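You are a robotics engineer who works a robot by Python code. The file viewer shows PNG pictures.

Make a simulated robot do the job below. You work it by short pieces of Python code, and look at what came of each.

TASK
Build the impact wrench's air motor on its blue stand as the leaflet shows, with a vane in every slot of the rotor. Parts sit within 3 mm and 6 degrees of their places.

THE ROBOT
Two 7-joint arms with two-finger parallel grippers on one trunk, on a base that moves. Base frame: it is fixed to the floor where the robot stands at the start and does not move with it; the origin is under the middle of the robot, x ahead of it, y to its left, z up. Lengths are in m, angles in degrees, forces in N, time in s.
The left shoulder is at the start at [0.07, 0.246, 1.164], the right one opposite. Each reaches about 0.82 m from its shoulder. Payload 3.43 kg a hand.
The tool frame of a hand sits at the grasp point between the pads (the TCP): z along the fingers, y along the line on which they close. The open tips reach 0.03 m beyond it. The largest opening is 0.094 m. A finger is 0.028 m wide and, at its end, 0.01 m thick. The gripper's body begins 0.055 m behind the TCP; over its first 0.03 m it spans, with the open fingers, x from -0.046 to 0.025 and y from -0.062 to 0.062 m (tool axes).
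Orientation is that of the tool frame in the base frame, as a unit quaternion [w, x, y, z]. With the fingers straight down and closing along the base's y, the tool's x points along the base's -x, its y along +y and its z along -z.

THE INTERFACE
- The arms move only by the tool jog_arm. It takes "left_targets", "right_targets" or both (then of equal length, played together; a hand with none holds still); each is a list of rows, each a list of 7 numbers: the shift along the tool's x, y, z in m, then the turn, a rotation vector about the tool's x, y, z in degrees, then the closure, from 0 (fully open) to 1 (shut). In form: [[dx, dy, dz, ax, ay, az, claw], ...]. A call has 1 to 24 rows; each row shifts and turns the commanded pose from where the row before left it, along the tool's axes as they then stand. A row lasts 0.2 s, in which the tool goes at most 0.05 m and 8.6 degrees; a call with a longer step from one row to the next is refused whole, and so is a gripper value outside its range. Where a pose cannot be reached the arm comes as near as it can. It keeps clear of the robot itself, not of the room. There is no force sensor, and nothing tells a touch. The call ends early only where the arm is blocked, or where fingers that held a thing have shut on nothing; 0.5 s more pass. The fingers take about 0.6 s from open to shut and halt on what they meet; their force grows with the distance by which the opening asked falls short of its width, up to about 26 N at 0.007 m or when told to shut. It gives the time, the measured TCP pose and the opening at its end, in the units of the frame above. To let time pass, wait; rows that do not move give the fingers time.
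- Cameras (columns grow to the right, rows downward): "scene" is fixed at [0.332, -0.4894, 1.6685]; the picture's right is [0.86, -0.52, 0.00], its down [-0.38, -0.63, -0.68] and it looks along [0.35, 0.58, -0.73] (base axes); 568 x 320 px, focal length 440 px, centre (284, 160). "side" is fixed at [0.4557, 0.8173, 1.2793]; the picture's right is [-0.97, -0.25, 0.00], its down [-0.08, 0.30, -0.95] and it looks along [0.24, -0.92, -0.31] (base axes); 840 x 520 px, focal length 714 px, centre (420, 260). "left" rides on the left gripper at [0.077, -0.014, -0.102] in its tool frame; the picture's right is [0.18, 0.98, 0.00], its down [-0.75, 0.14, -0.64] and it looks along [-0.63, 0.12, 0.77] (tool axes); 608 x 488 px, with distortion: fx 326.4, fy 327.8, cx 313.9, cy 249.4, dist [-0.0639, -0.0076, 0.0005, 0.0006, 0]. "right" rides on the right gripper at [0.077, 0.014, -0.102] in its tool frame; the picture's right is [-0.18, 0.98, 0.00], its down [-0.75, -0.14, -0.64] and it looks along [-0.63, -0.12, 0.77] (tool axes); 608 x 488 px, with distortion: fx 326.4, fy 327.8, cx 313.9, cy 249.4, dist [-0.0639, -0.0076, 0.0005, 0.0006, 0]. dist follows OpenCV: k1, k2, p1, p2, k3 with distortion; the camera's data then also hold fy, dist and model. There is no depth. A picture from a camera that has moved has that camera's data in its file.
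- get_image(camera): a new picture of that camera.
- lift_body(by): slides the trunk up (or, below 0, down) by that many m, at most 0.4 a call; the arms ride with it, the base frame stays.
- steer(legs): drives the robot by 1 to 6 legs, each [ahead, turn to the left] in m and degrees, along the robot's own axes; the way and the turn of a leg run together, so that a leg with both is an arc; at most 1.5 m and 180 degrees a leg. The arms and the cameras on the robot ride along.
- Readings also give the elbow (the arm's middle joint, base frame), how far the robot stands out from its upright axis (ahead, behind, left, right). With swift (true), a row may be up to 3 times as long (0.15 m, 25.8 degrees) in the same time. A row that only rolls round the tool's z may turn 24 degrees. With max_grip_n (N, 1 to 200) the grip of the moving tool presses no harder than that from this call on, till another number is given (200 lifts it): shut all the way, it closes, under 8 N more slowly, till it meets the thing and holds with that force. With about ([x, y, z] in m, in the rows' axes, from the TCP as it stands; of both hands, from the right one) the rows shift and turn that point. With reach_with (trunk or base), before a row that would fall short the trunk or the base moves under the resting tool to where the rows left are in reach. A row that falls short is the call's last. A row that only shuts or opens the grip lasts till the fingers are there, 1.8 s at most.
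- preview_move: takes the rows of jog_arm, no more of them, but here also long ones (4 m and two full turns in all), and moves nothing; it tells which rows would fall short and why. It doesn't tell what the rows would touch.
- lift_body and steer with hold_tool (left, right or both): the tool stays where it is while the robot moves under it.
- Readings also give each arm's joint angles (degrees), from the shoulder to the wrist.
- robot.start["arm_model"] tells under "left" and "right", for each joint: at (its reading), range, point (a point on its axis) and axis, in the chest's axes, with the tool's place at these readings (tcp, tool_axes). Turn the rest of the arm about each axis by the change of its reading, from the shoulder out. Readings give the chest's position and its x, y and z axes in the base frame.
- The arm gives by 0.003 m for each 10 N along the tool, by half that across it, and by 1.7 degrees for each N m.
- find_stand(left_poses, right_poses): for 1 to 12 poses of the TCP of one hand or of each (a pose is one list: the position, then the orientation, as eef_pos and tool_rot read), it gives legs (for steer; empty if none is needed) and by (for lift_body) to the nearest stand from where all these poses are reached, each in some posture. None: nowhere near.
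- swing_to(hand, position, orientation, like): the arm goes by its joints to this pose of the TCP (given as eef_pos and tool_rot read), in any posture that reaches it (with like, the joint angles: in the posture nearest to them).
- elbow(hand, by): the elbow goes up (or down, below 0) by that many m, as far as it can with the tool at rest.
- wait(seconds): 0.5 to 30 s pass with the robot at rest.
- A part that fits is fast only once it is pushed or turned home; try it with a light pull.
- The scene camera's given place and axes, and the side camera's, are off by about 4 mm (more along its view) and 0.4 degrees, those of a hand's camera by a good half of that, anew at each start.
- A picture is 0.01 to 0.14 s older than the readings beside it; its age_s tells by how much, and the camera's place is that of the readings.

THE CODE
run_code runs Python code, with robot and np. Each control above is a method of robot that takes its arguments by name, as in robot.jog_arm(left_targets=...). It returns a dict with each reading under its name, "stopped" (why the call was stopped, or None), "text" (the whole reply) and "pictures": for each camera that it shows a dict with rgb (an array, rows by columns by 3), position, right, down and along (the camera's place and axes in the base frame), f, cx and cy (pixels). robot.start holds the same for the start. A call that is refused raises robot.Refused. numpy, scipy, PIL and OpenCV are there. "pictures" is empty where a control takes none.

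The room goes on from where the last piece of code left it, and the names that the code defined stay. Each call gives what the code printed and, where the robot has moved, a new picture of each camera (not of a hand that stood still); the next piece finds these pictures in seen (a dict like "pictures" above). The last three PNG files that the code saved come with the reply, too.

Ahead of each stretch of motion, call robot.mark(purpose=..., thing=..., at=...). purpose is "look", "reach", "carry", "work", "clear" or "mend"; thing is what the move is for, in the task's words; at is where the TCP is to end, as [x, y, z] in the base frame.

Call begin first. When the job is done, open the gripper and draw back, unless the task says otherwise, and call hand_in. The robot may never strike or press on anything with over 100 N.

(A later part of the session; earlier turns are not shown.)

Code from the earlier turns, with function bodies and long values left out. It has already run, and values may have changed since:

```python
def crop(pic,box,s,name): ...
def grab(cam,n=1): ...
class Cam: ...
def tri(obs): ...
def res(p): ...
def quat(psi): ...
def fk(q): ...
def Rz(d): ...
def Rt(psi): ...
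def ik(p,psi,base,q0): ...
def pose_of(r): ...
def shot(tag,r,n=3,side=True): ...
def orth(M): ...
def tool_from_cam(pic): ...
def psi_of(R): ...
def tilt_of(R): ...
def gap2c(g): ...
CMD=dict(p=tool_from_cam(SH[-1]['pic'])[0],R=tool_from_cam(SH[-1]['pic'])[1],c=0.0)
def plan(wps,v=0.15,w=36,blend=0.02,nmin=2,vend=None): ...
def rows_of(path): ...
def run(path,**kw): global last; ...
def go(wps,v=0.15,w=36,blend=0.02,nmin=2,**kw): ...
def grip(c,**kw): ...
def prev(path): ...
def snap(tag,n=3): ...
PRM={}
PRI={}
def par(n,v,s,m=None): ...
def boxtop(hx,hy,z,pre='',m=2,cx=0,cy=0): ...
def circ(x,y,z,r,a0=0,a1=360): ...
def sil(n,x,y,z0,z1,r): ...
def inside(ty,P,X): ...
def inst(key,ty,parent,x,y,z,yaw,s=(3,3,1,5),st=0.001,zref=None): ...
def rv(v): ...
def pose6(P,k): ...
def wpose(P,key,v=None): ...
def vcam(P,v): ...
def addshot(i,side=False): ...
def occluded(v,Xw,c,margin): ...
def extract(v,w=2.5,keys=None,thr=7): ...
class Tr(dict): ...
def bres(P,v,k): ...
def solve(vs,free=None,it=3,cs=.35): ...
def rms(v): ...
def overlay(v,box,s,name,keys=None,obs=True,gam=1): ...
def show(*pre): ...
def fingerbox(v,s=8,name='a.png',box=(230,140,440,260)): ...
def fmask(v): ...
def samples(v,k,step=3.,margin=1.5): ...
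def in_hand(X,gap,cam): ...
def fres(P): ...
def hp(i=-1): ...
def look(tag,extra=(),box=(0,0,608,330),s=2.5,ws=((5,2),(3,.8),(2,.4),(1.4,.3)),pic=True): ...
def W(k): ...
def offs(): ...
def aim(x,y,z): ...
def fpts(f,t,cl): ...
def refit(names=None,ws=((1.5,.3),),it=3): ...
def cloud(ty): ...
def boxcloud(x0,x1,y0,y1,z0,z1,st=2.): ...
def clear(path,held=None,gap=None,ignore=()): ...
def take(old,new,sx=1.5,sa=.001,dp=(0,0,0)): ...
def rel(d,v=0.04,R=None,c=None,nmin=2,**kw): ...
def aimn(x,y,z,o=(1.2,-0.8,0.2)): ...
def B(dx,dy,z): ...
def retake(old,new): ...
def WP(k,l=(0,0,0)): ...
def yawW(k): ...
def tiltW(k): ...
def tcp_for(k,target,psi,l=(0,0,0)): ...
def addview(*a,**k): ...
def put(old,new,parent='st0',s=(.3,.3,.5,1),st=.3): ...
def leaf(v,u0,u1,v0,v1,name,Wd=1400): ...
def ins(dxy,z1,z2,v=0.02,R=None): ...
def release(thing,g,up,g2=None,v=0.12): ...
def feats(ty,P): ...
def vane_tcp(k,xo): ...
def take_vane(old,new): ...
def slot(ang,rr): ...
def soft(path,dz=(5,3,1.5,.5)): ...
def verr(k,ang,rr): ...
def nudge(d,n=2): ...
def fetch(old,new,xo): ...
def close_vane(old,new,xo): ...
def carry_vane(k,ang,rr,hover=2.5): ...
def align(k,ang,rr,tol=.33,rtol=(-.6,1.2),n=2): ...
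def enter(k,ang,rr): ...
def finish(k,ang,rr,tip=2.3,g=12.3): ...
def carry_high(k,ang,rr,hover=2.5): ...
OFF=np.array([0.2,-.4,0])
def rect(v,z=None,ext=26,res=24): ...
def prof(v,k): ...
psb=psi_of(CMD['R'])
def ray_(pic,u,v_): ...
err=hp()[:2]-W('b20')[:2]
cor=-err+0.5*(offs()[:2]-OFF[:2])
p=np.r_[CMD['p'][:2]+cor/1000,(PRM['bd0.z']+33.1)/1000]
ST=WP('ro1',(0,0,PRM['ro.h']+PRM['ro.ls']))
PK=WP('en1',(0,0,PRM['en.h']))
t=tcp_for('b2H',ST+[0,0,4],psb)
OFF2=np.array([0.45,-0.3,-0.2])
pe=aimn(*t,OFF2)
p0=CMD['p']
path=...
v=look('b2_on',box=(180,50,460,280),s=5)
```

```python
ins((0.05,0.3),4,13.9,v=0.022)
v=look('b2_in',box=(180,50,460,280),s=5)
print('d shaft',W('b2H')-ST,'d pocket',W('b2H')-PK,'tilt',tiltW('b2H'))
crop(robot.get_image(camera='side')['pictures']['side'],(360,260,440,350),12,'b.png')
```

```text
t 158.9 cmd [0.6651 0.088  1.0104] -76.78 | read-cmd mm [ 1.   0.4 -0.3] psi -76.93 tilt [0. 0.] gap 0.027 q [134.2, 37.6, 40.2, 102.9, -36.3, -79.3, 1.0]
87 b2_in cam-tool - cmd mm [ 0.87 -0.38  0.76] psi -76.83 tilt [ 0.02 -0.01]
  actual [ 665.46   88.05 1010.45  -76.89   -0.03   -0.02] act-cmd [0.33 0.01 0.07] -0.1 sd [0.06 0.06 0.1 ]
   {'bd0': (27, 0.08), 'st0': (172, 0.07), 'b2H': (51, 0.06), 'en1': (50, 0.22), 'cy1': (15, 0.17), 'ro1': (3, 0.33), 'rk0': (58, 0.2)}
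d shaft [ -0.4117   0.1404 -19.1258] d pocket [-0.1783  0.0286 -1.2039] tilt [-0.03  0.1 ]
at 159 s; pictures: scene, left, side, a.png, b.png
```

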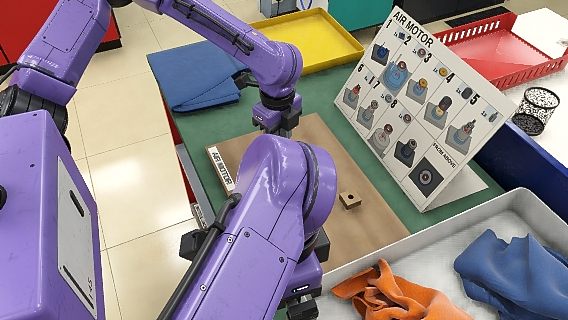

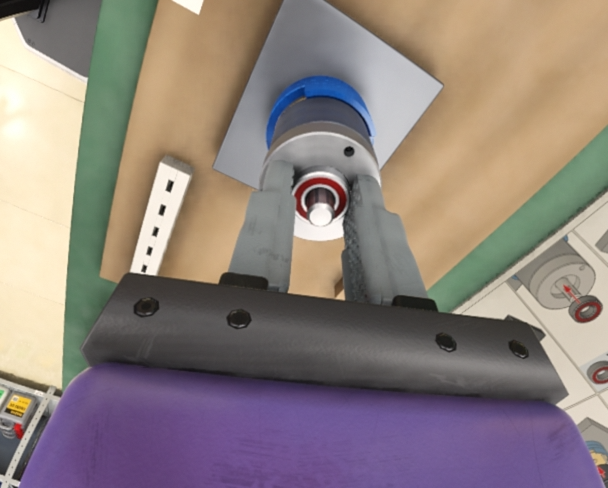

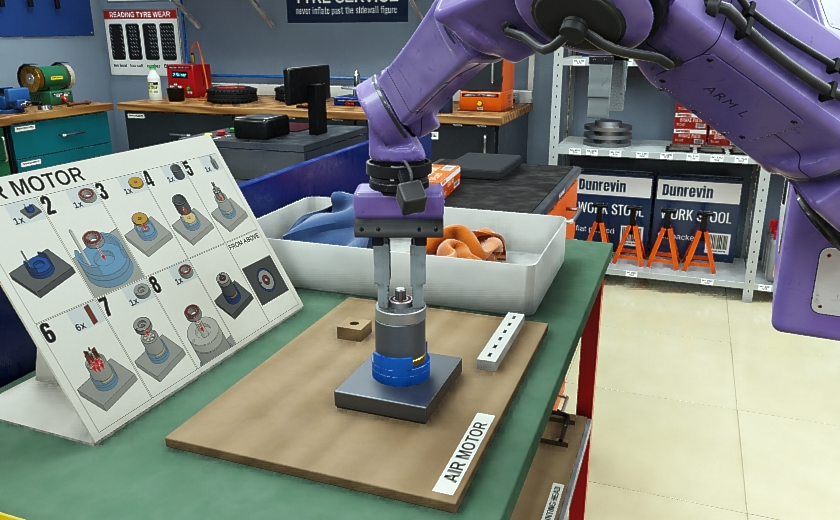

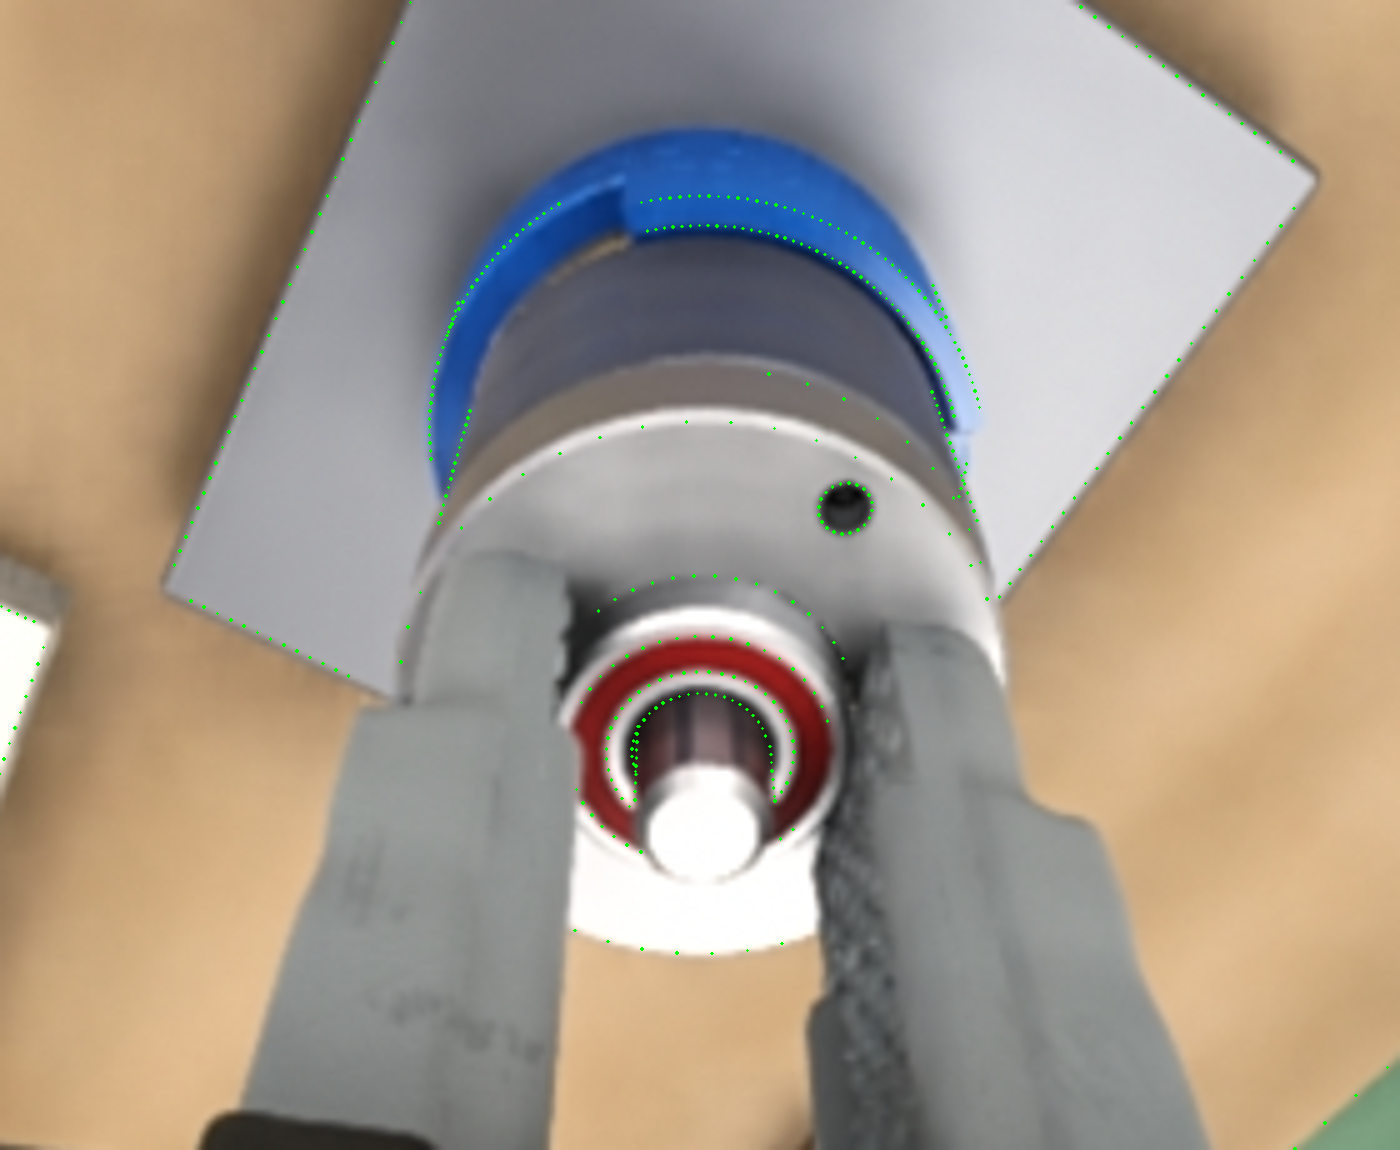

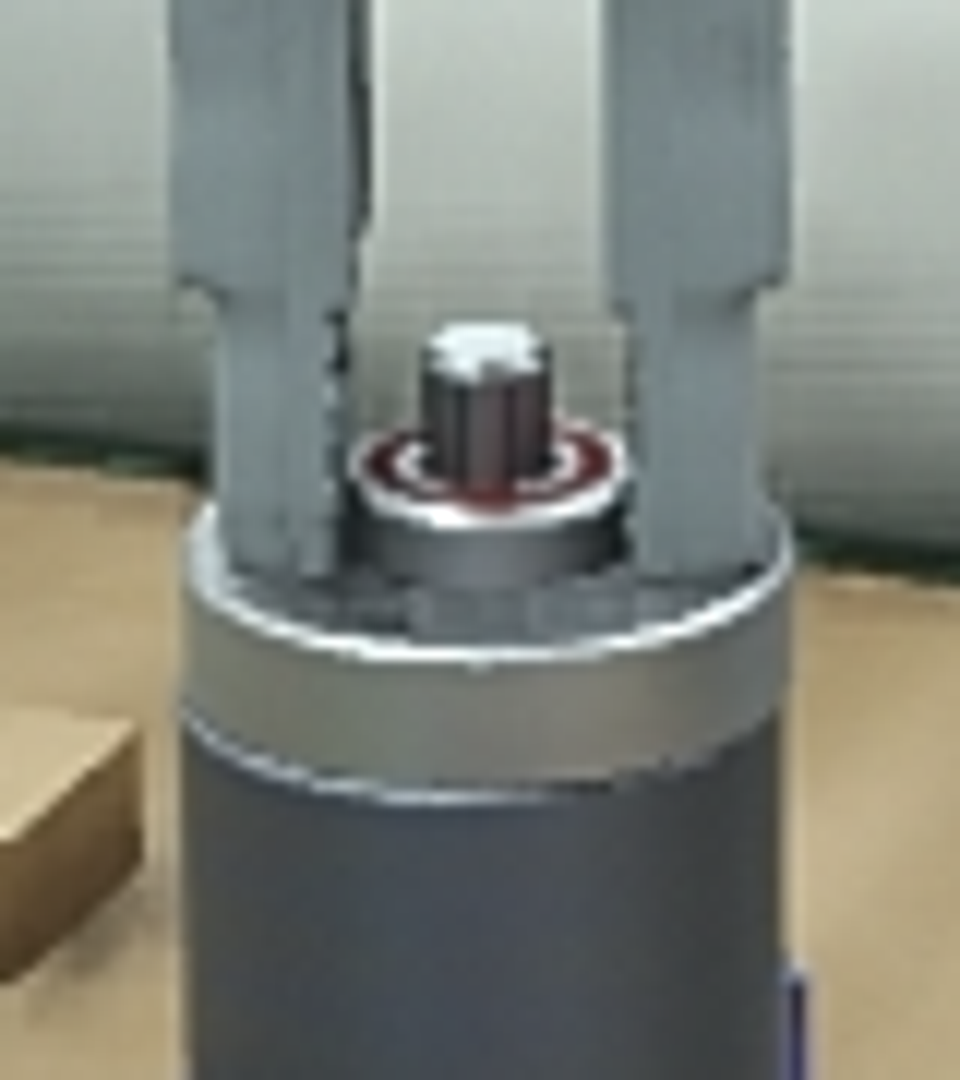

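```python
put('b2H','b21',s=(.3,.3,3,.001),st=1.)
pf=CMD['p']+[0,0,.035]
robot.mark(purpose='clear',thing='second bearing',at=[float(x) for x in pf])
grip(gap2c(.036))
PRM['b21.z']-=4.8; PRI['b21.z']=(PRM['b21.z'],3)
v=look('b2_rel',extra=['b21'],box=(180,50,460,280),s=5)
print('d pocket',W('b21')-PK,'tilt',tiltW('b21'))
crop(robot.get_image(camera='side')['pictures']['side'],(360,260,440,350),12,'b.png')
```

```text
t 159.4 cmd [0.6651 0.088  1.0104] -76.78 | read-cmd mm [ 0.5  0.5 -0.5] psi -76.93 tilt [0. 0.] gap 0.036 q [134.1, 37.5, 40.2, 102.8, -36.3, -79.2, 1.0]
88 b2_rel cam-tool - cmd mm [ 0.44 -0.31  0.5 ] psi -76.81 tilt [-0.01  0.02]
  actual [ 664.8    87.95 1010.24  -76.86    0.09   -0.06] act-cmd [-0.33 -0.09 -0.13] -0.08 sd [0.06 0.07 0.1 ]
   {'bd0': (25, 0.1), 'st0': (167, 0.1), 'b21': (70, 0.11), 'en1': (63, 0.54), 'cy1': (15, 0.4), 'ro1': (10, 0.84), 'rk0': (57, 0.14)}
b21 {'x': ((-0.35), 0.16), 'y': ((0.41), 0.21), 'z': ((102.59), 0.39), 'rx': ((0.19), 0.66), 'ry': ((0.61), 0.64)}
d pocket [ 0.3992  0.1785 -5.8617] tilt [ 0.59 -0.26]
at 159 s; pictures: scene, left, side, a.png, b.png
```

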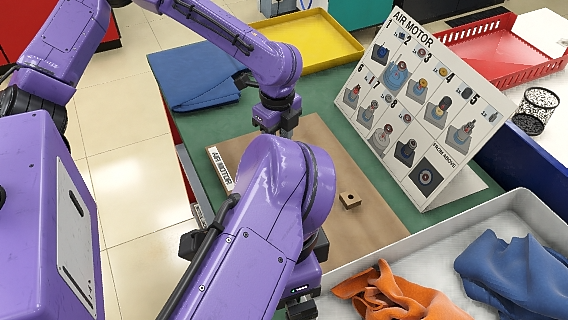

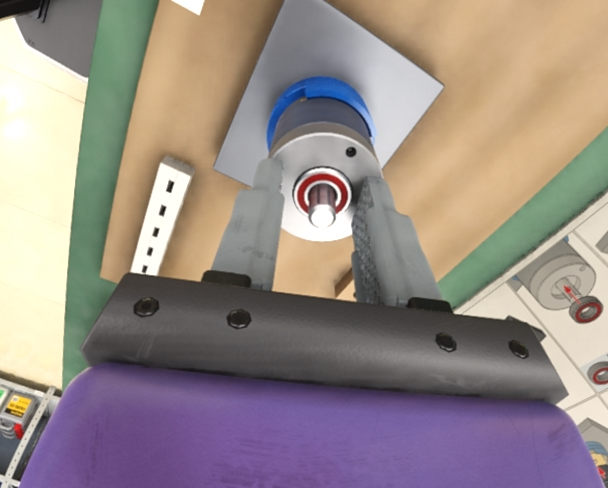

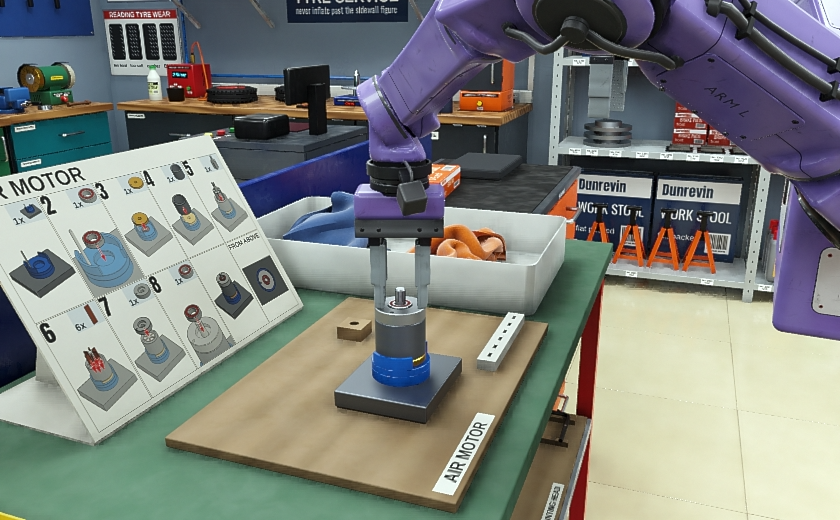

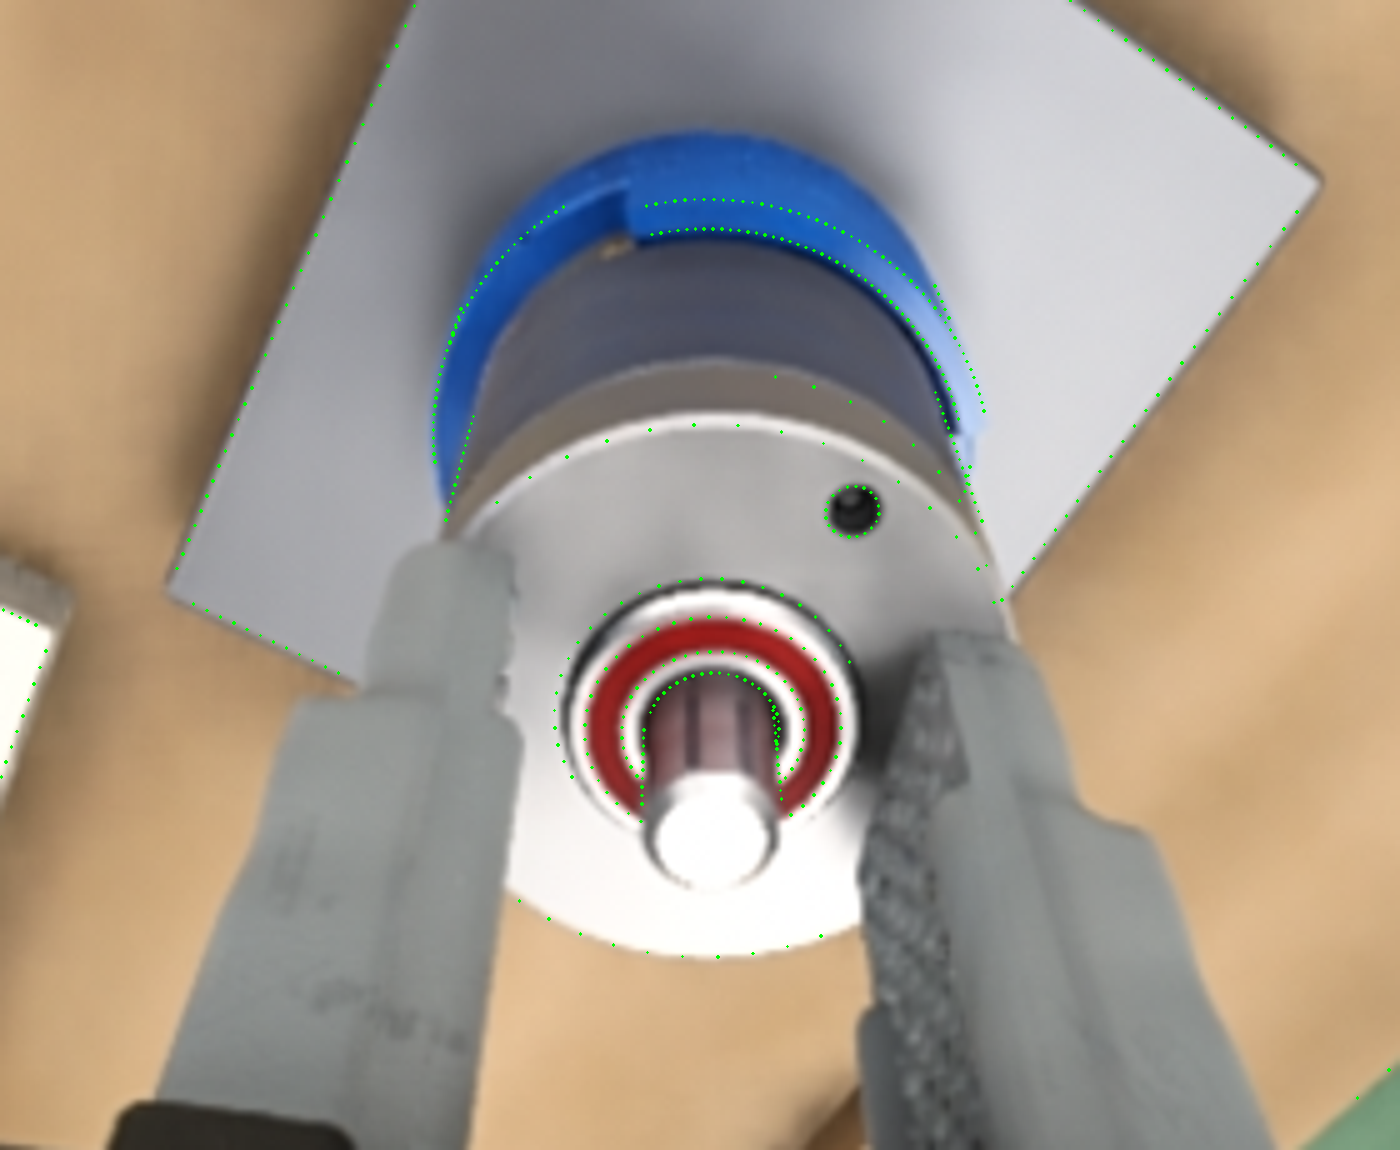

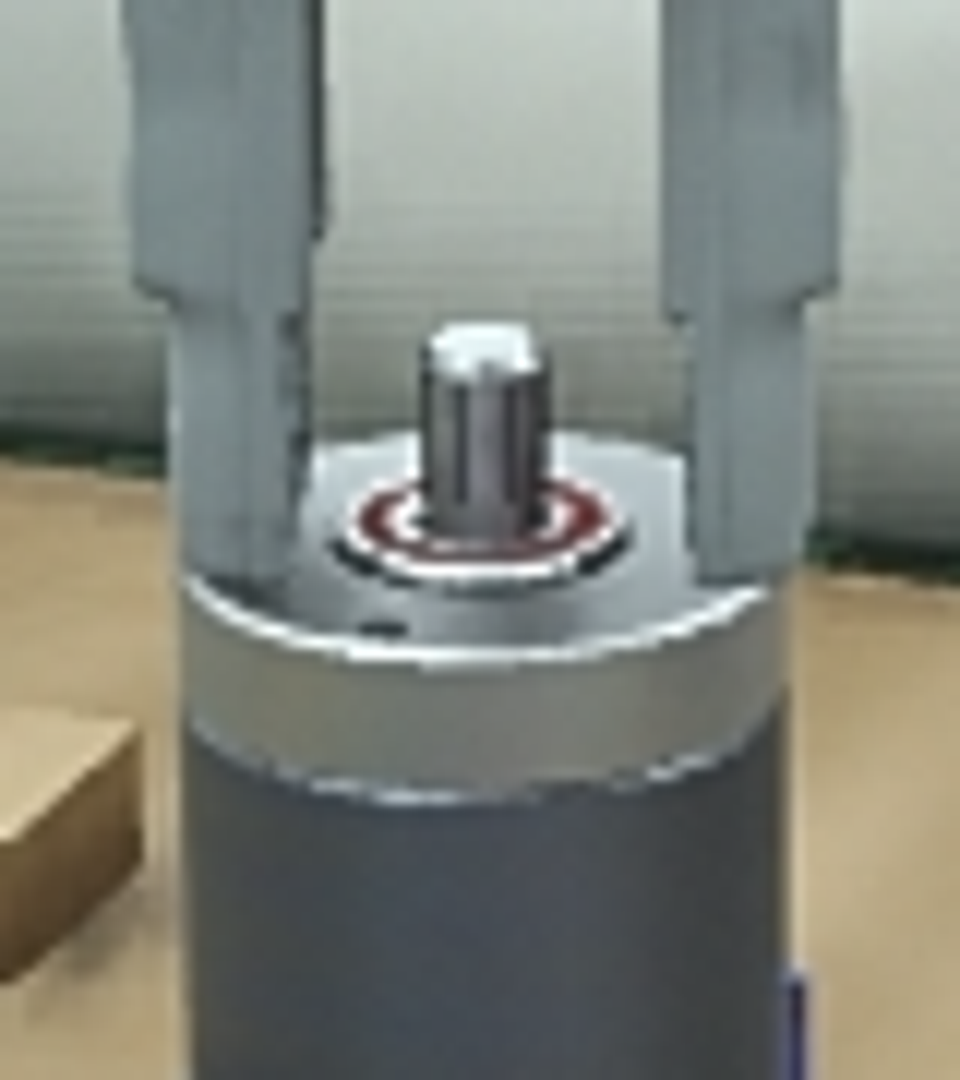

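```python
p0=CMD['p'].copy(); pf=p0+[-0.02,0.01,.125]
robot.mark(purpose='clear',thing='second bearing',at=[float(x) for x in pf])
path=plan([(p0+[0,0,.008],None,None),(p0+[0,0,.045],None,gap2c(.06)),(pf,None,0.0)],v=0.14)
run(path,max_grip_n=200)
v=look('final',extra=['b21','en1'],box=(0,0,608,330),s=2.5)
print('bearing',W('b21')-WP('en1',(0,0,PRM['en.h'])),tiltW('b21'),'plate',W('en1')-WP('st0',(0,0,0)),tiltW('en1'),yawW('en1')-PRM['st0.a'])
crop(robot.get_image(camera='side')['pictures']['side'],(320,270,540,430),7,'b.png')
crop(robot.get_image(camera='scene')['pictures']['scene'],(330,0,520,215),6,'c.png')
```

```text
t 161.4 cmd [0.6451 0.098  1.1354] -76.78 | read-cmd mm [0.2 0.2 0.7] psi -76.93 tilt [-0.09  0.07] gap 0.0941 q [149.2, 38.5, 41.5, 101.1, -18.9, -97.1, 4.0]
89 final cam-tool - cmd mm [ 0.21 -0.1  -1.51] psi -76.94 tilt [-0.17  0.12]
  actual [ 645.3    98.49 1134.7   -76.97    0.12    0.1 ] act-cmd [ 0.16  0.45 -0.67] -0.19 sd [0.2  0.18 0.19]
   {'bd0': (82, 0.13), 'st0': (150, 0.08), 'b21': (44, 0.35), 'en1': (83, 0.27), 'ro1': (3, 0.44), 'rk0': (23, 0.08)}
b21 {'x': ((-0.71), 0.21), 'y': ((0.3), 0.23), 'z': ((103.24), 0.86), 'rx': ((0.03), 0.88), 'ry': ((0.37), 0.87)}
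en1 {'x': ((-0.41), 0.16), 'y': ((0.49), 0.15), 'z': ((94.4), 0.42), 'a': ((-0.37), 0.37), 'rx': ((-0.07), 0.28), 'ry': ((-0.02), 0.29)}
bearing [-0.3156 -0.176  -5.5627] [ 0.37 -0.07] plate [-0.3555  0.5282 94.4018] [-0.01  0.08] -0.3669083286259056
at 161 s; pictures: scene, left, side, a.png, b.png, c.png
```

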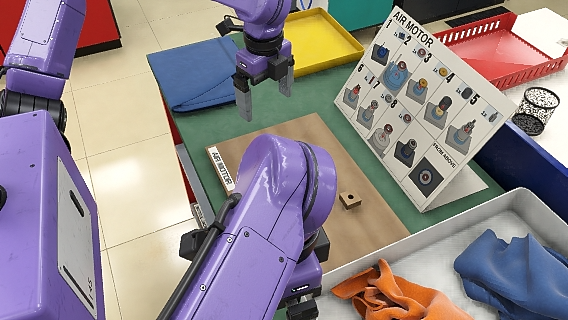

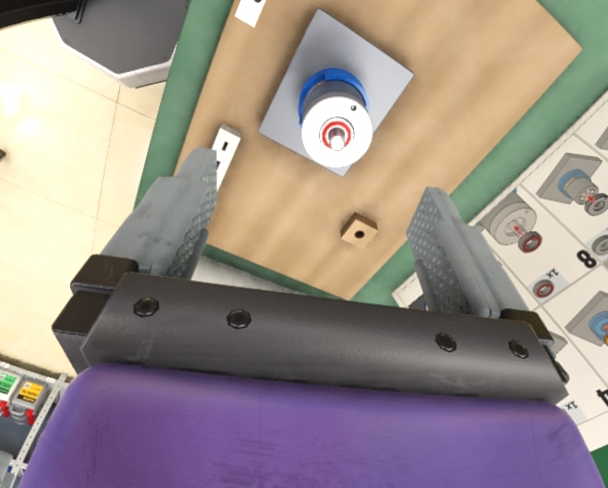

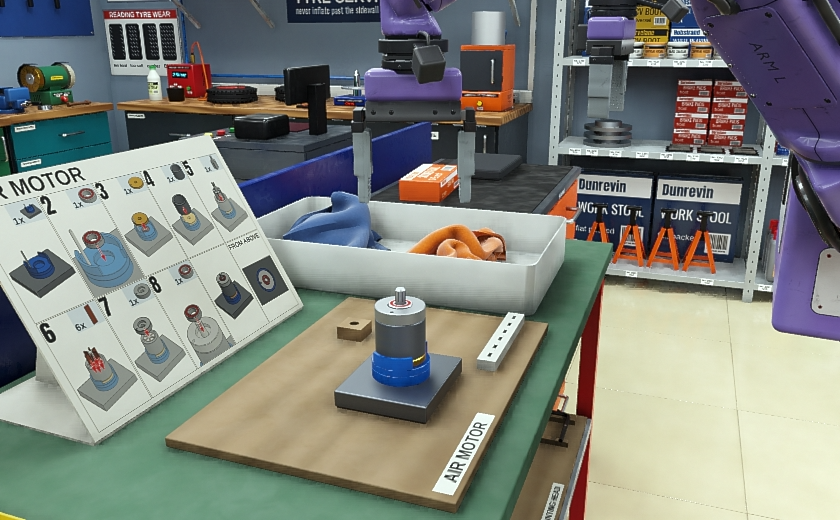

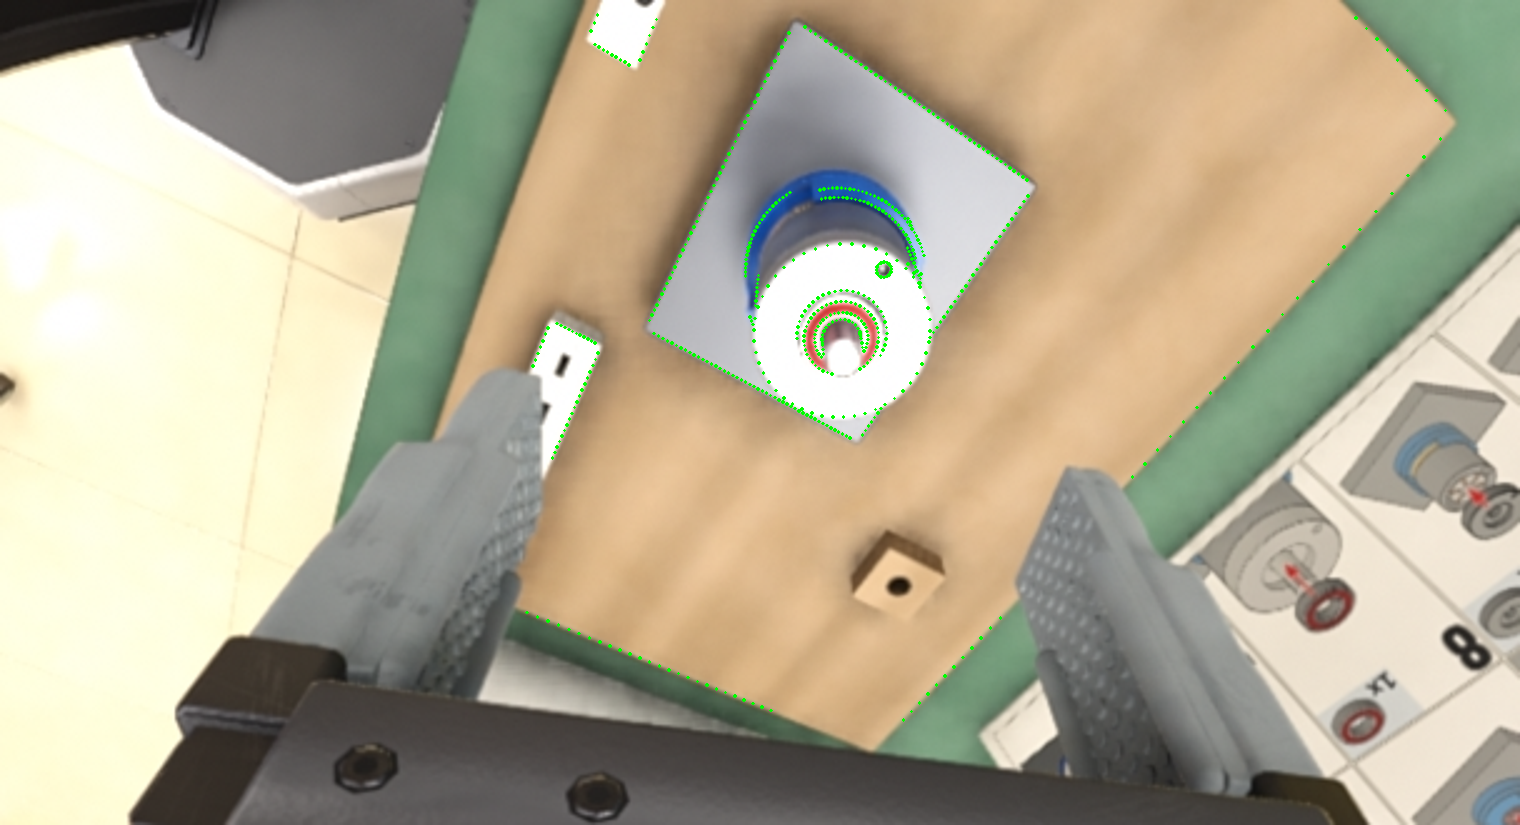

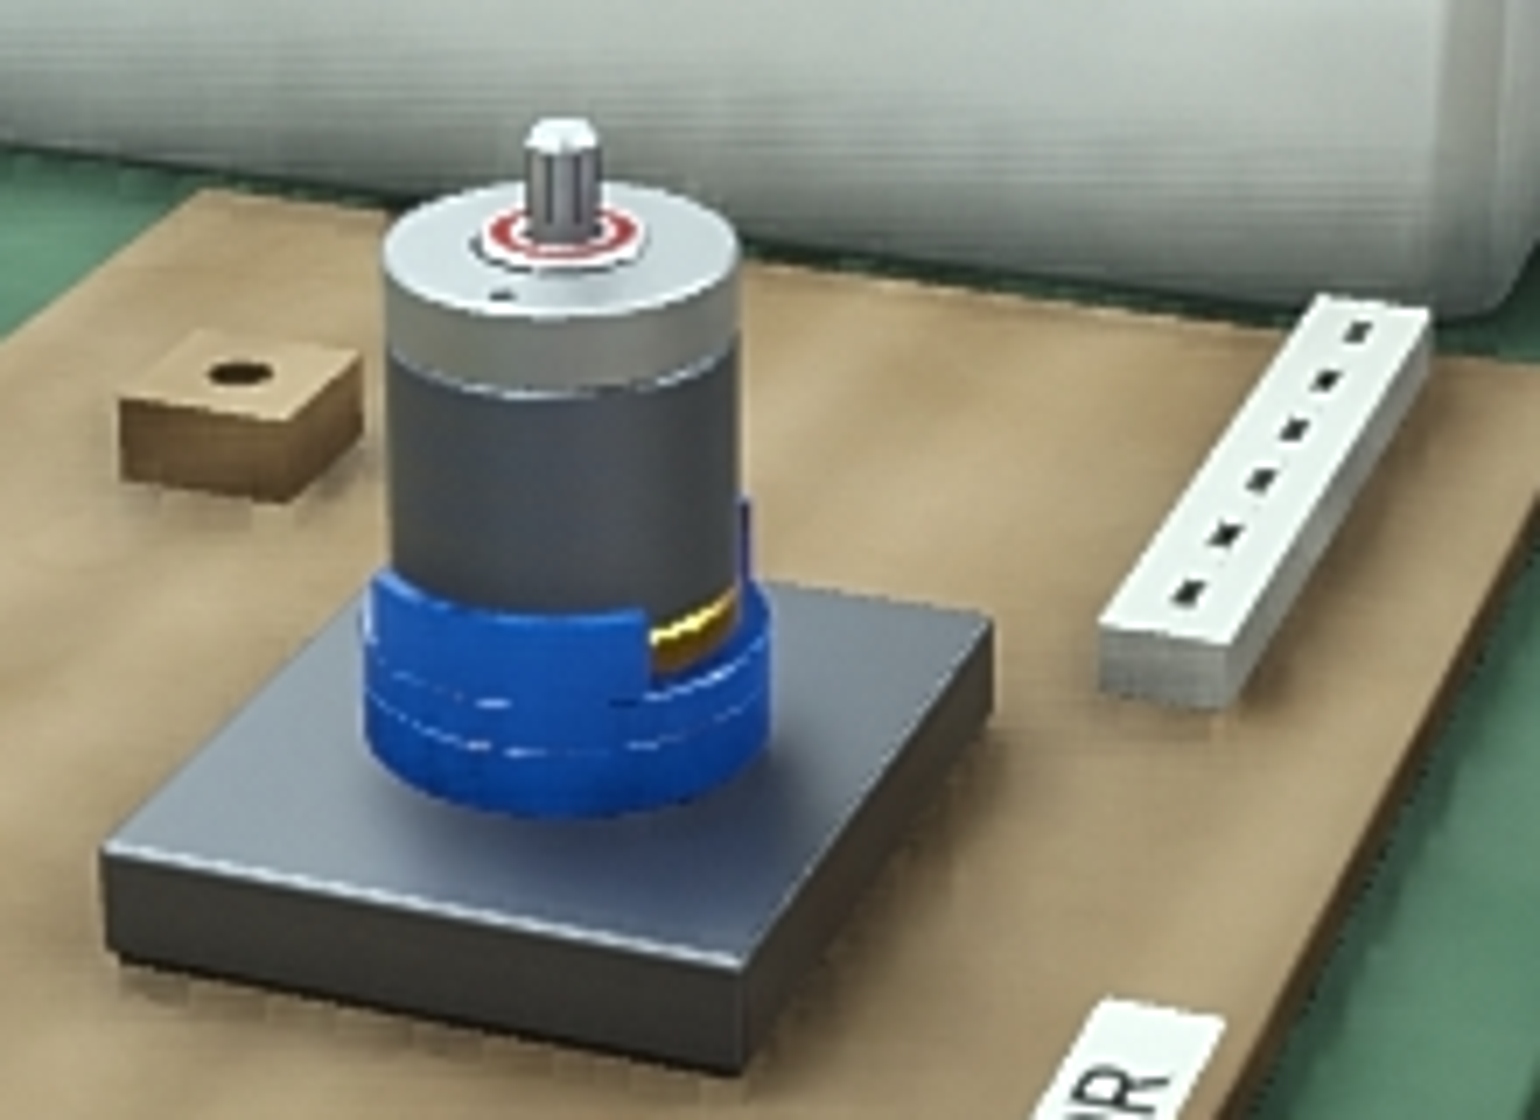

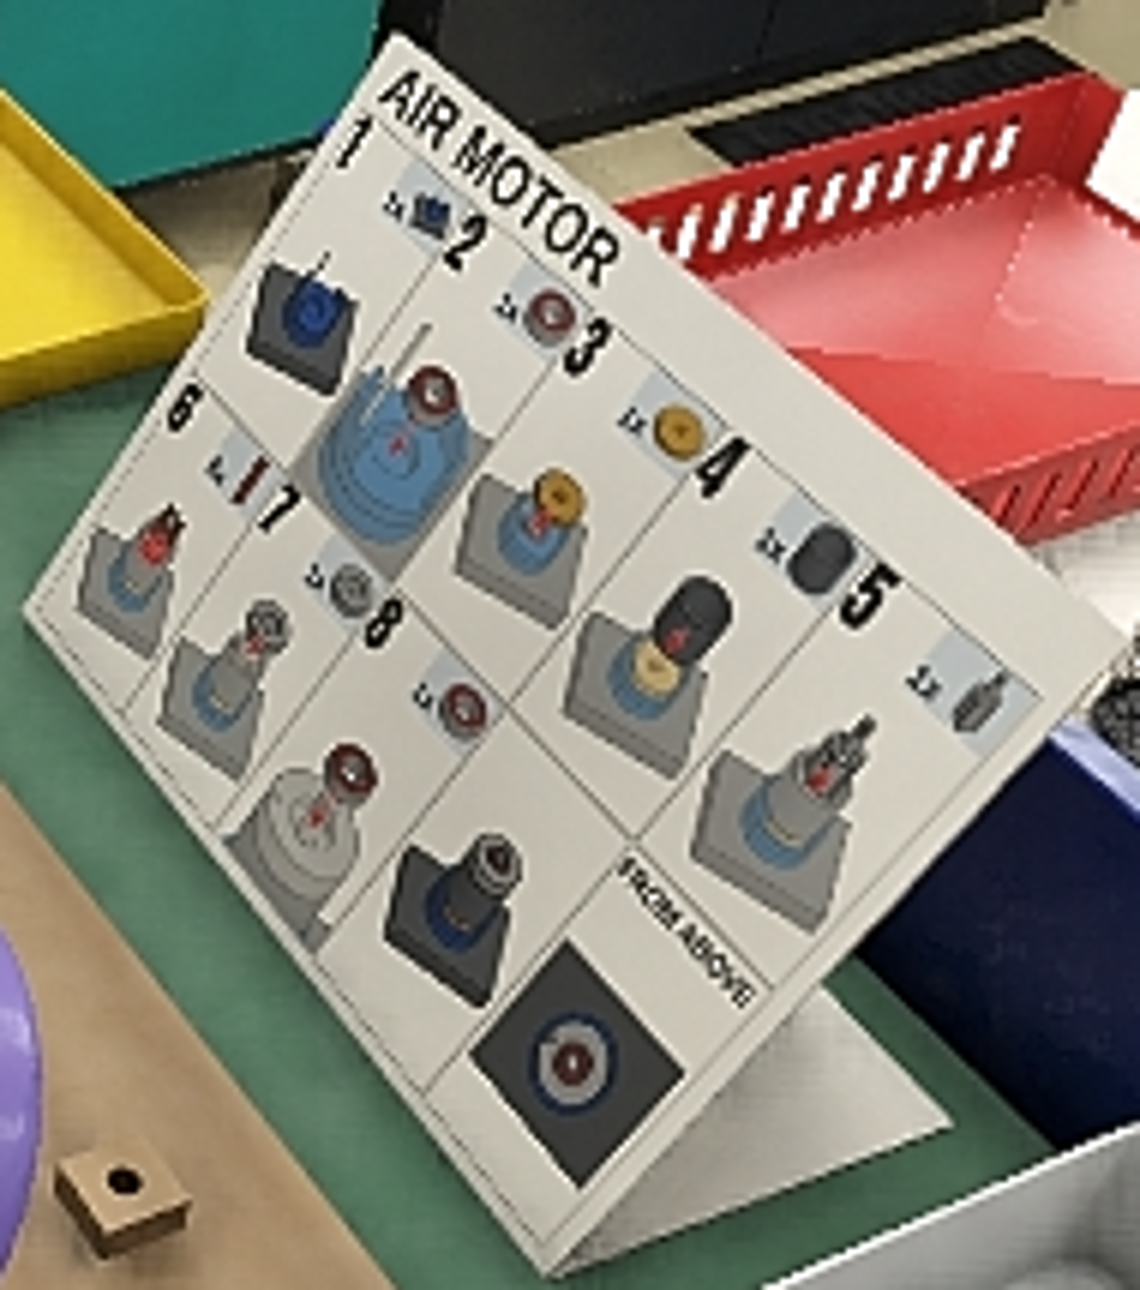

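Request:
hand_in()

```text
Handed in.
```

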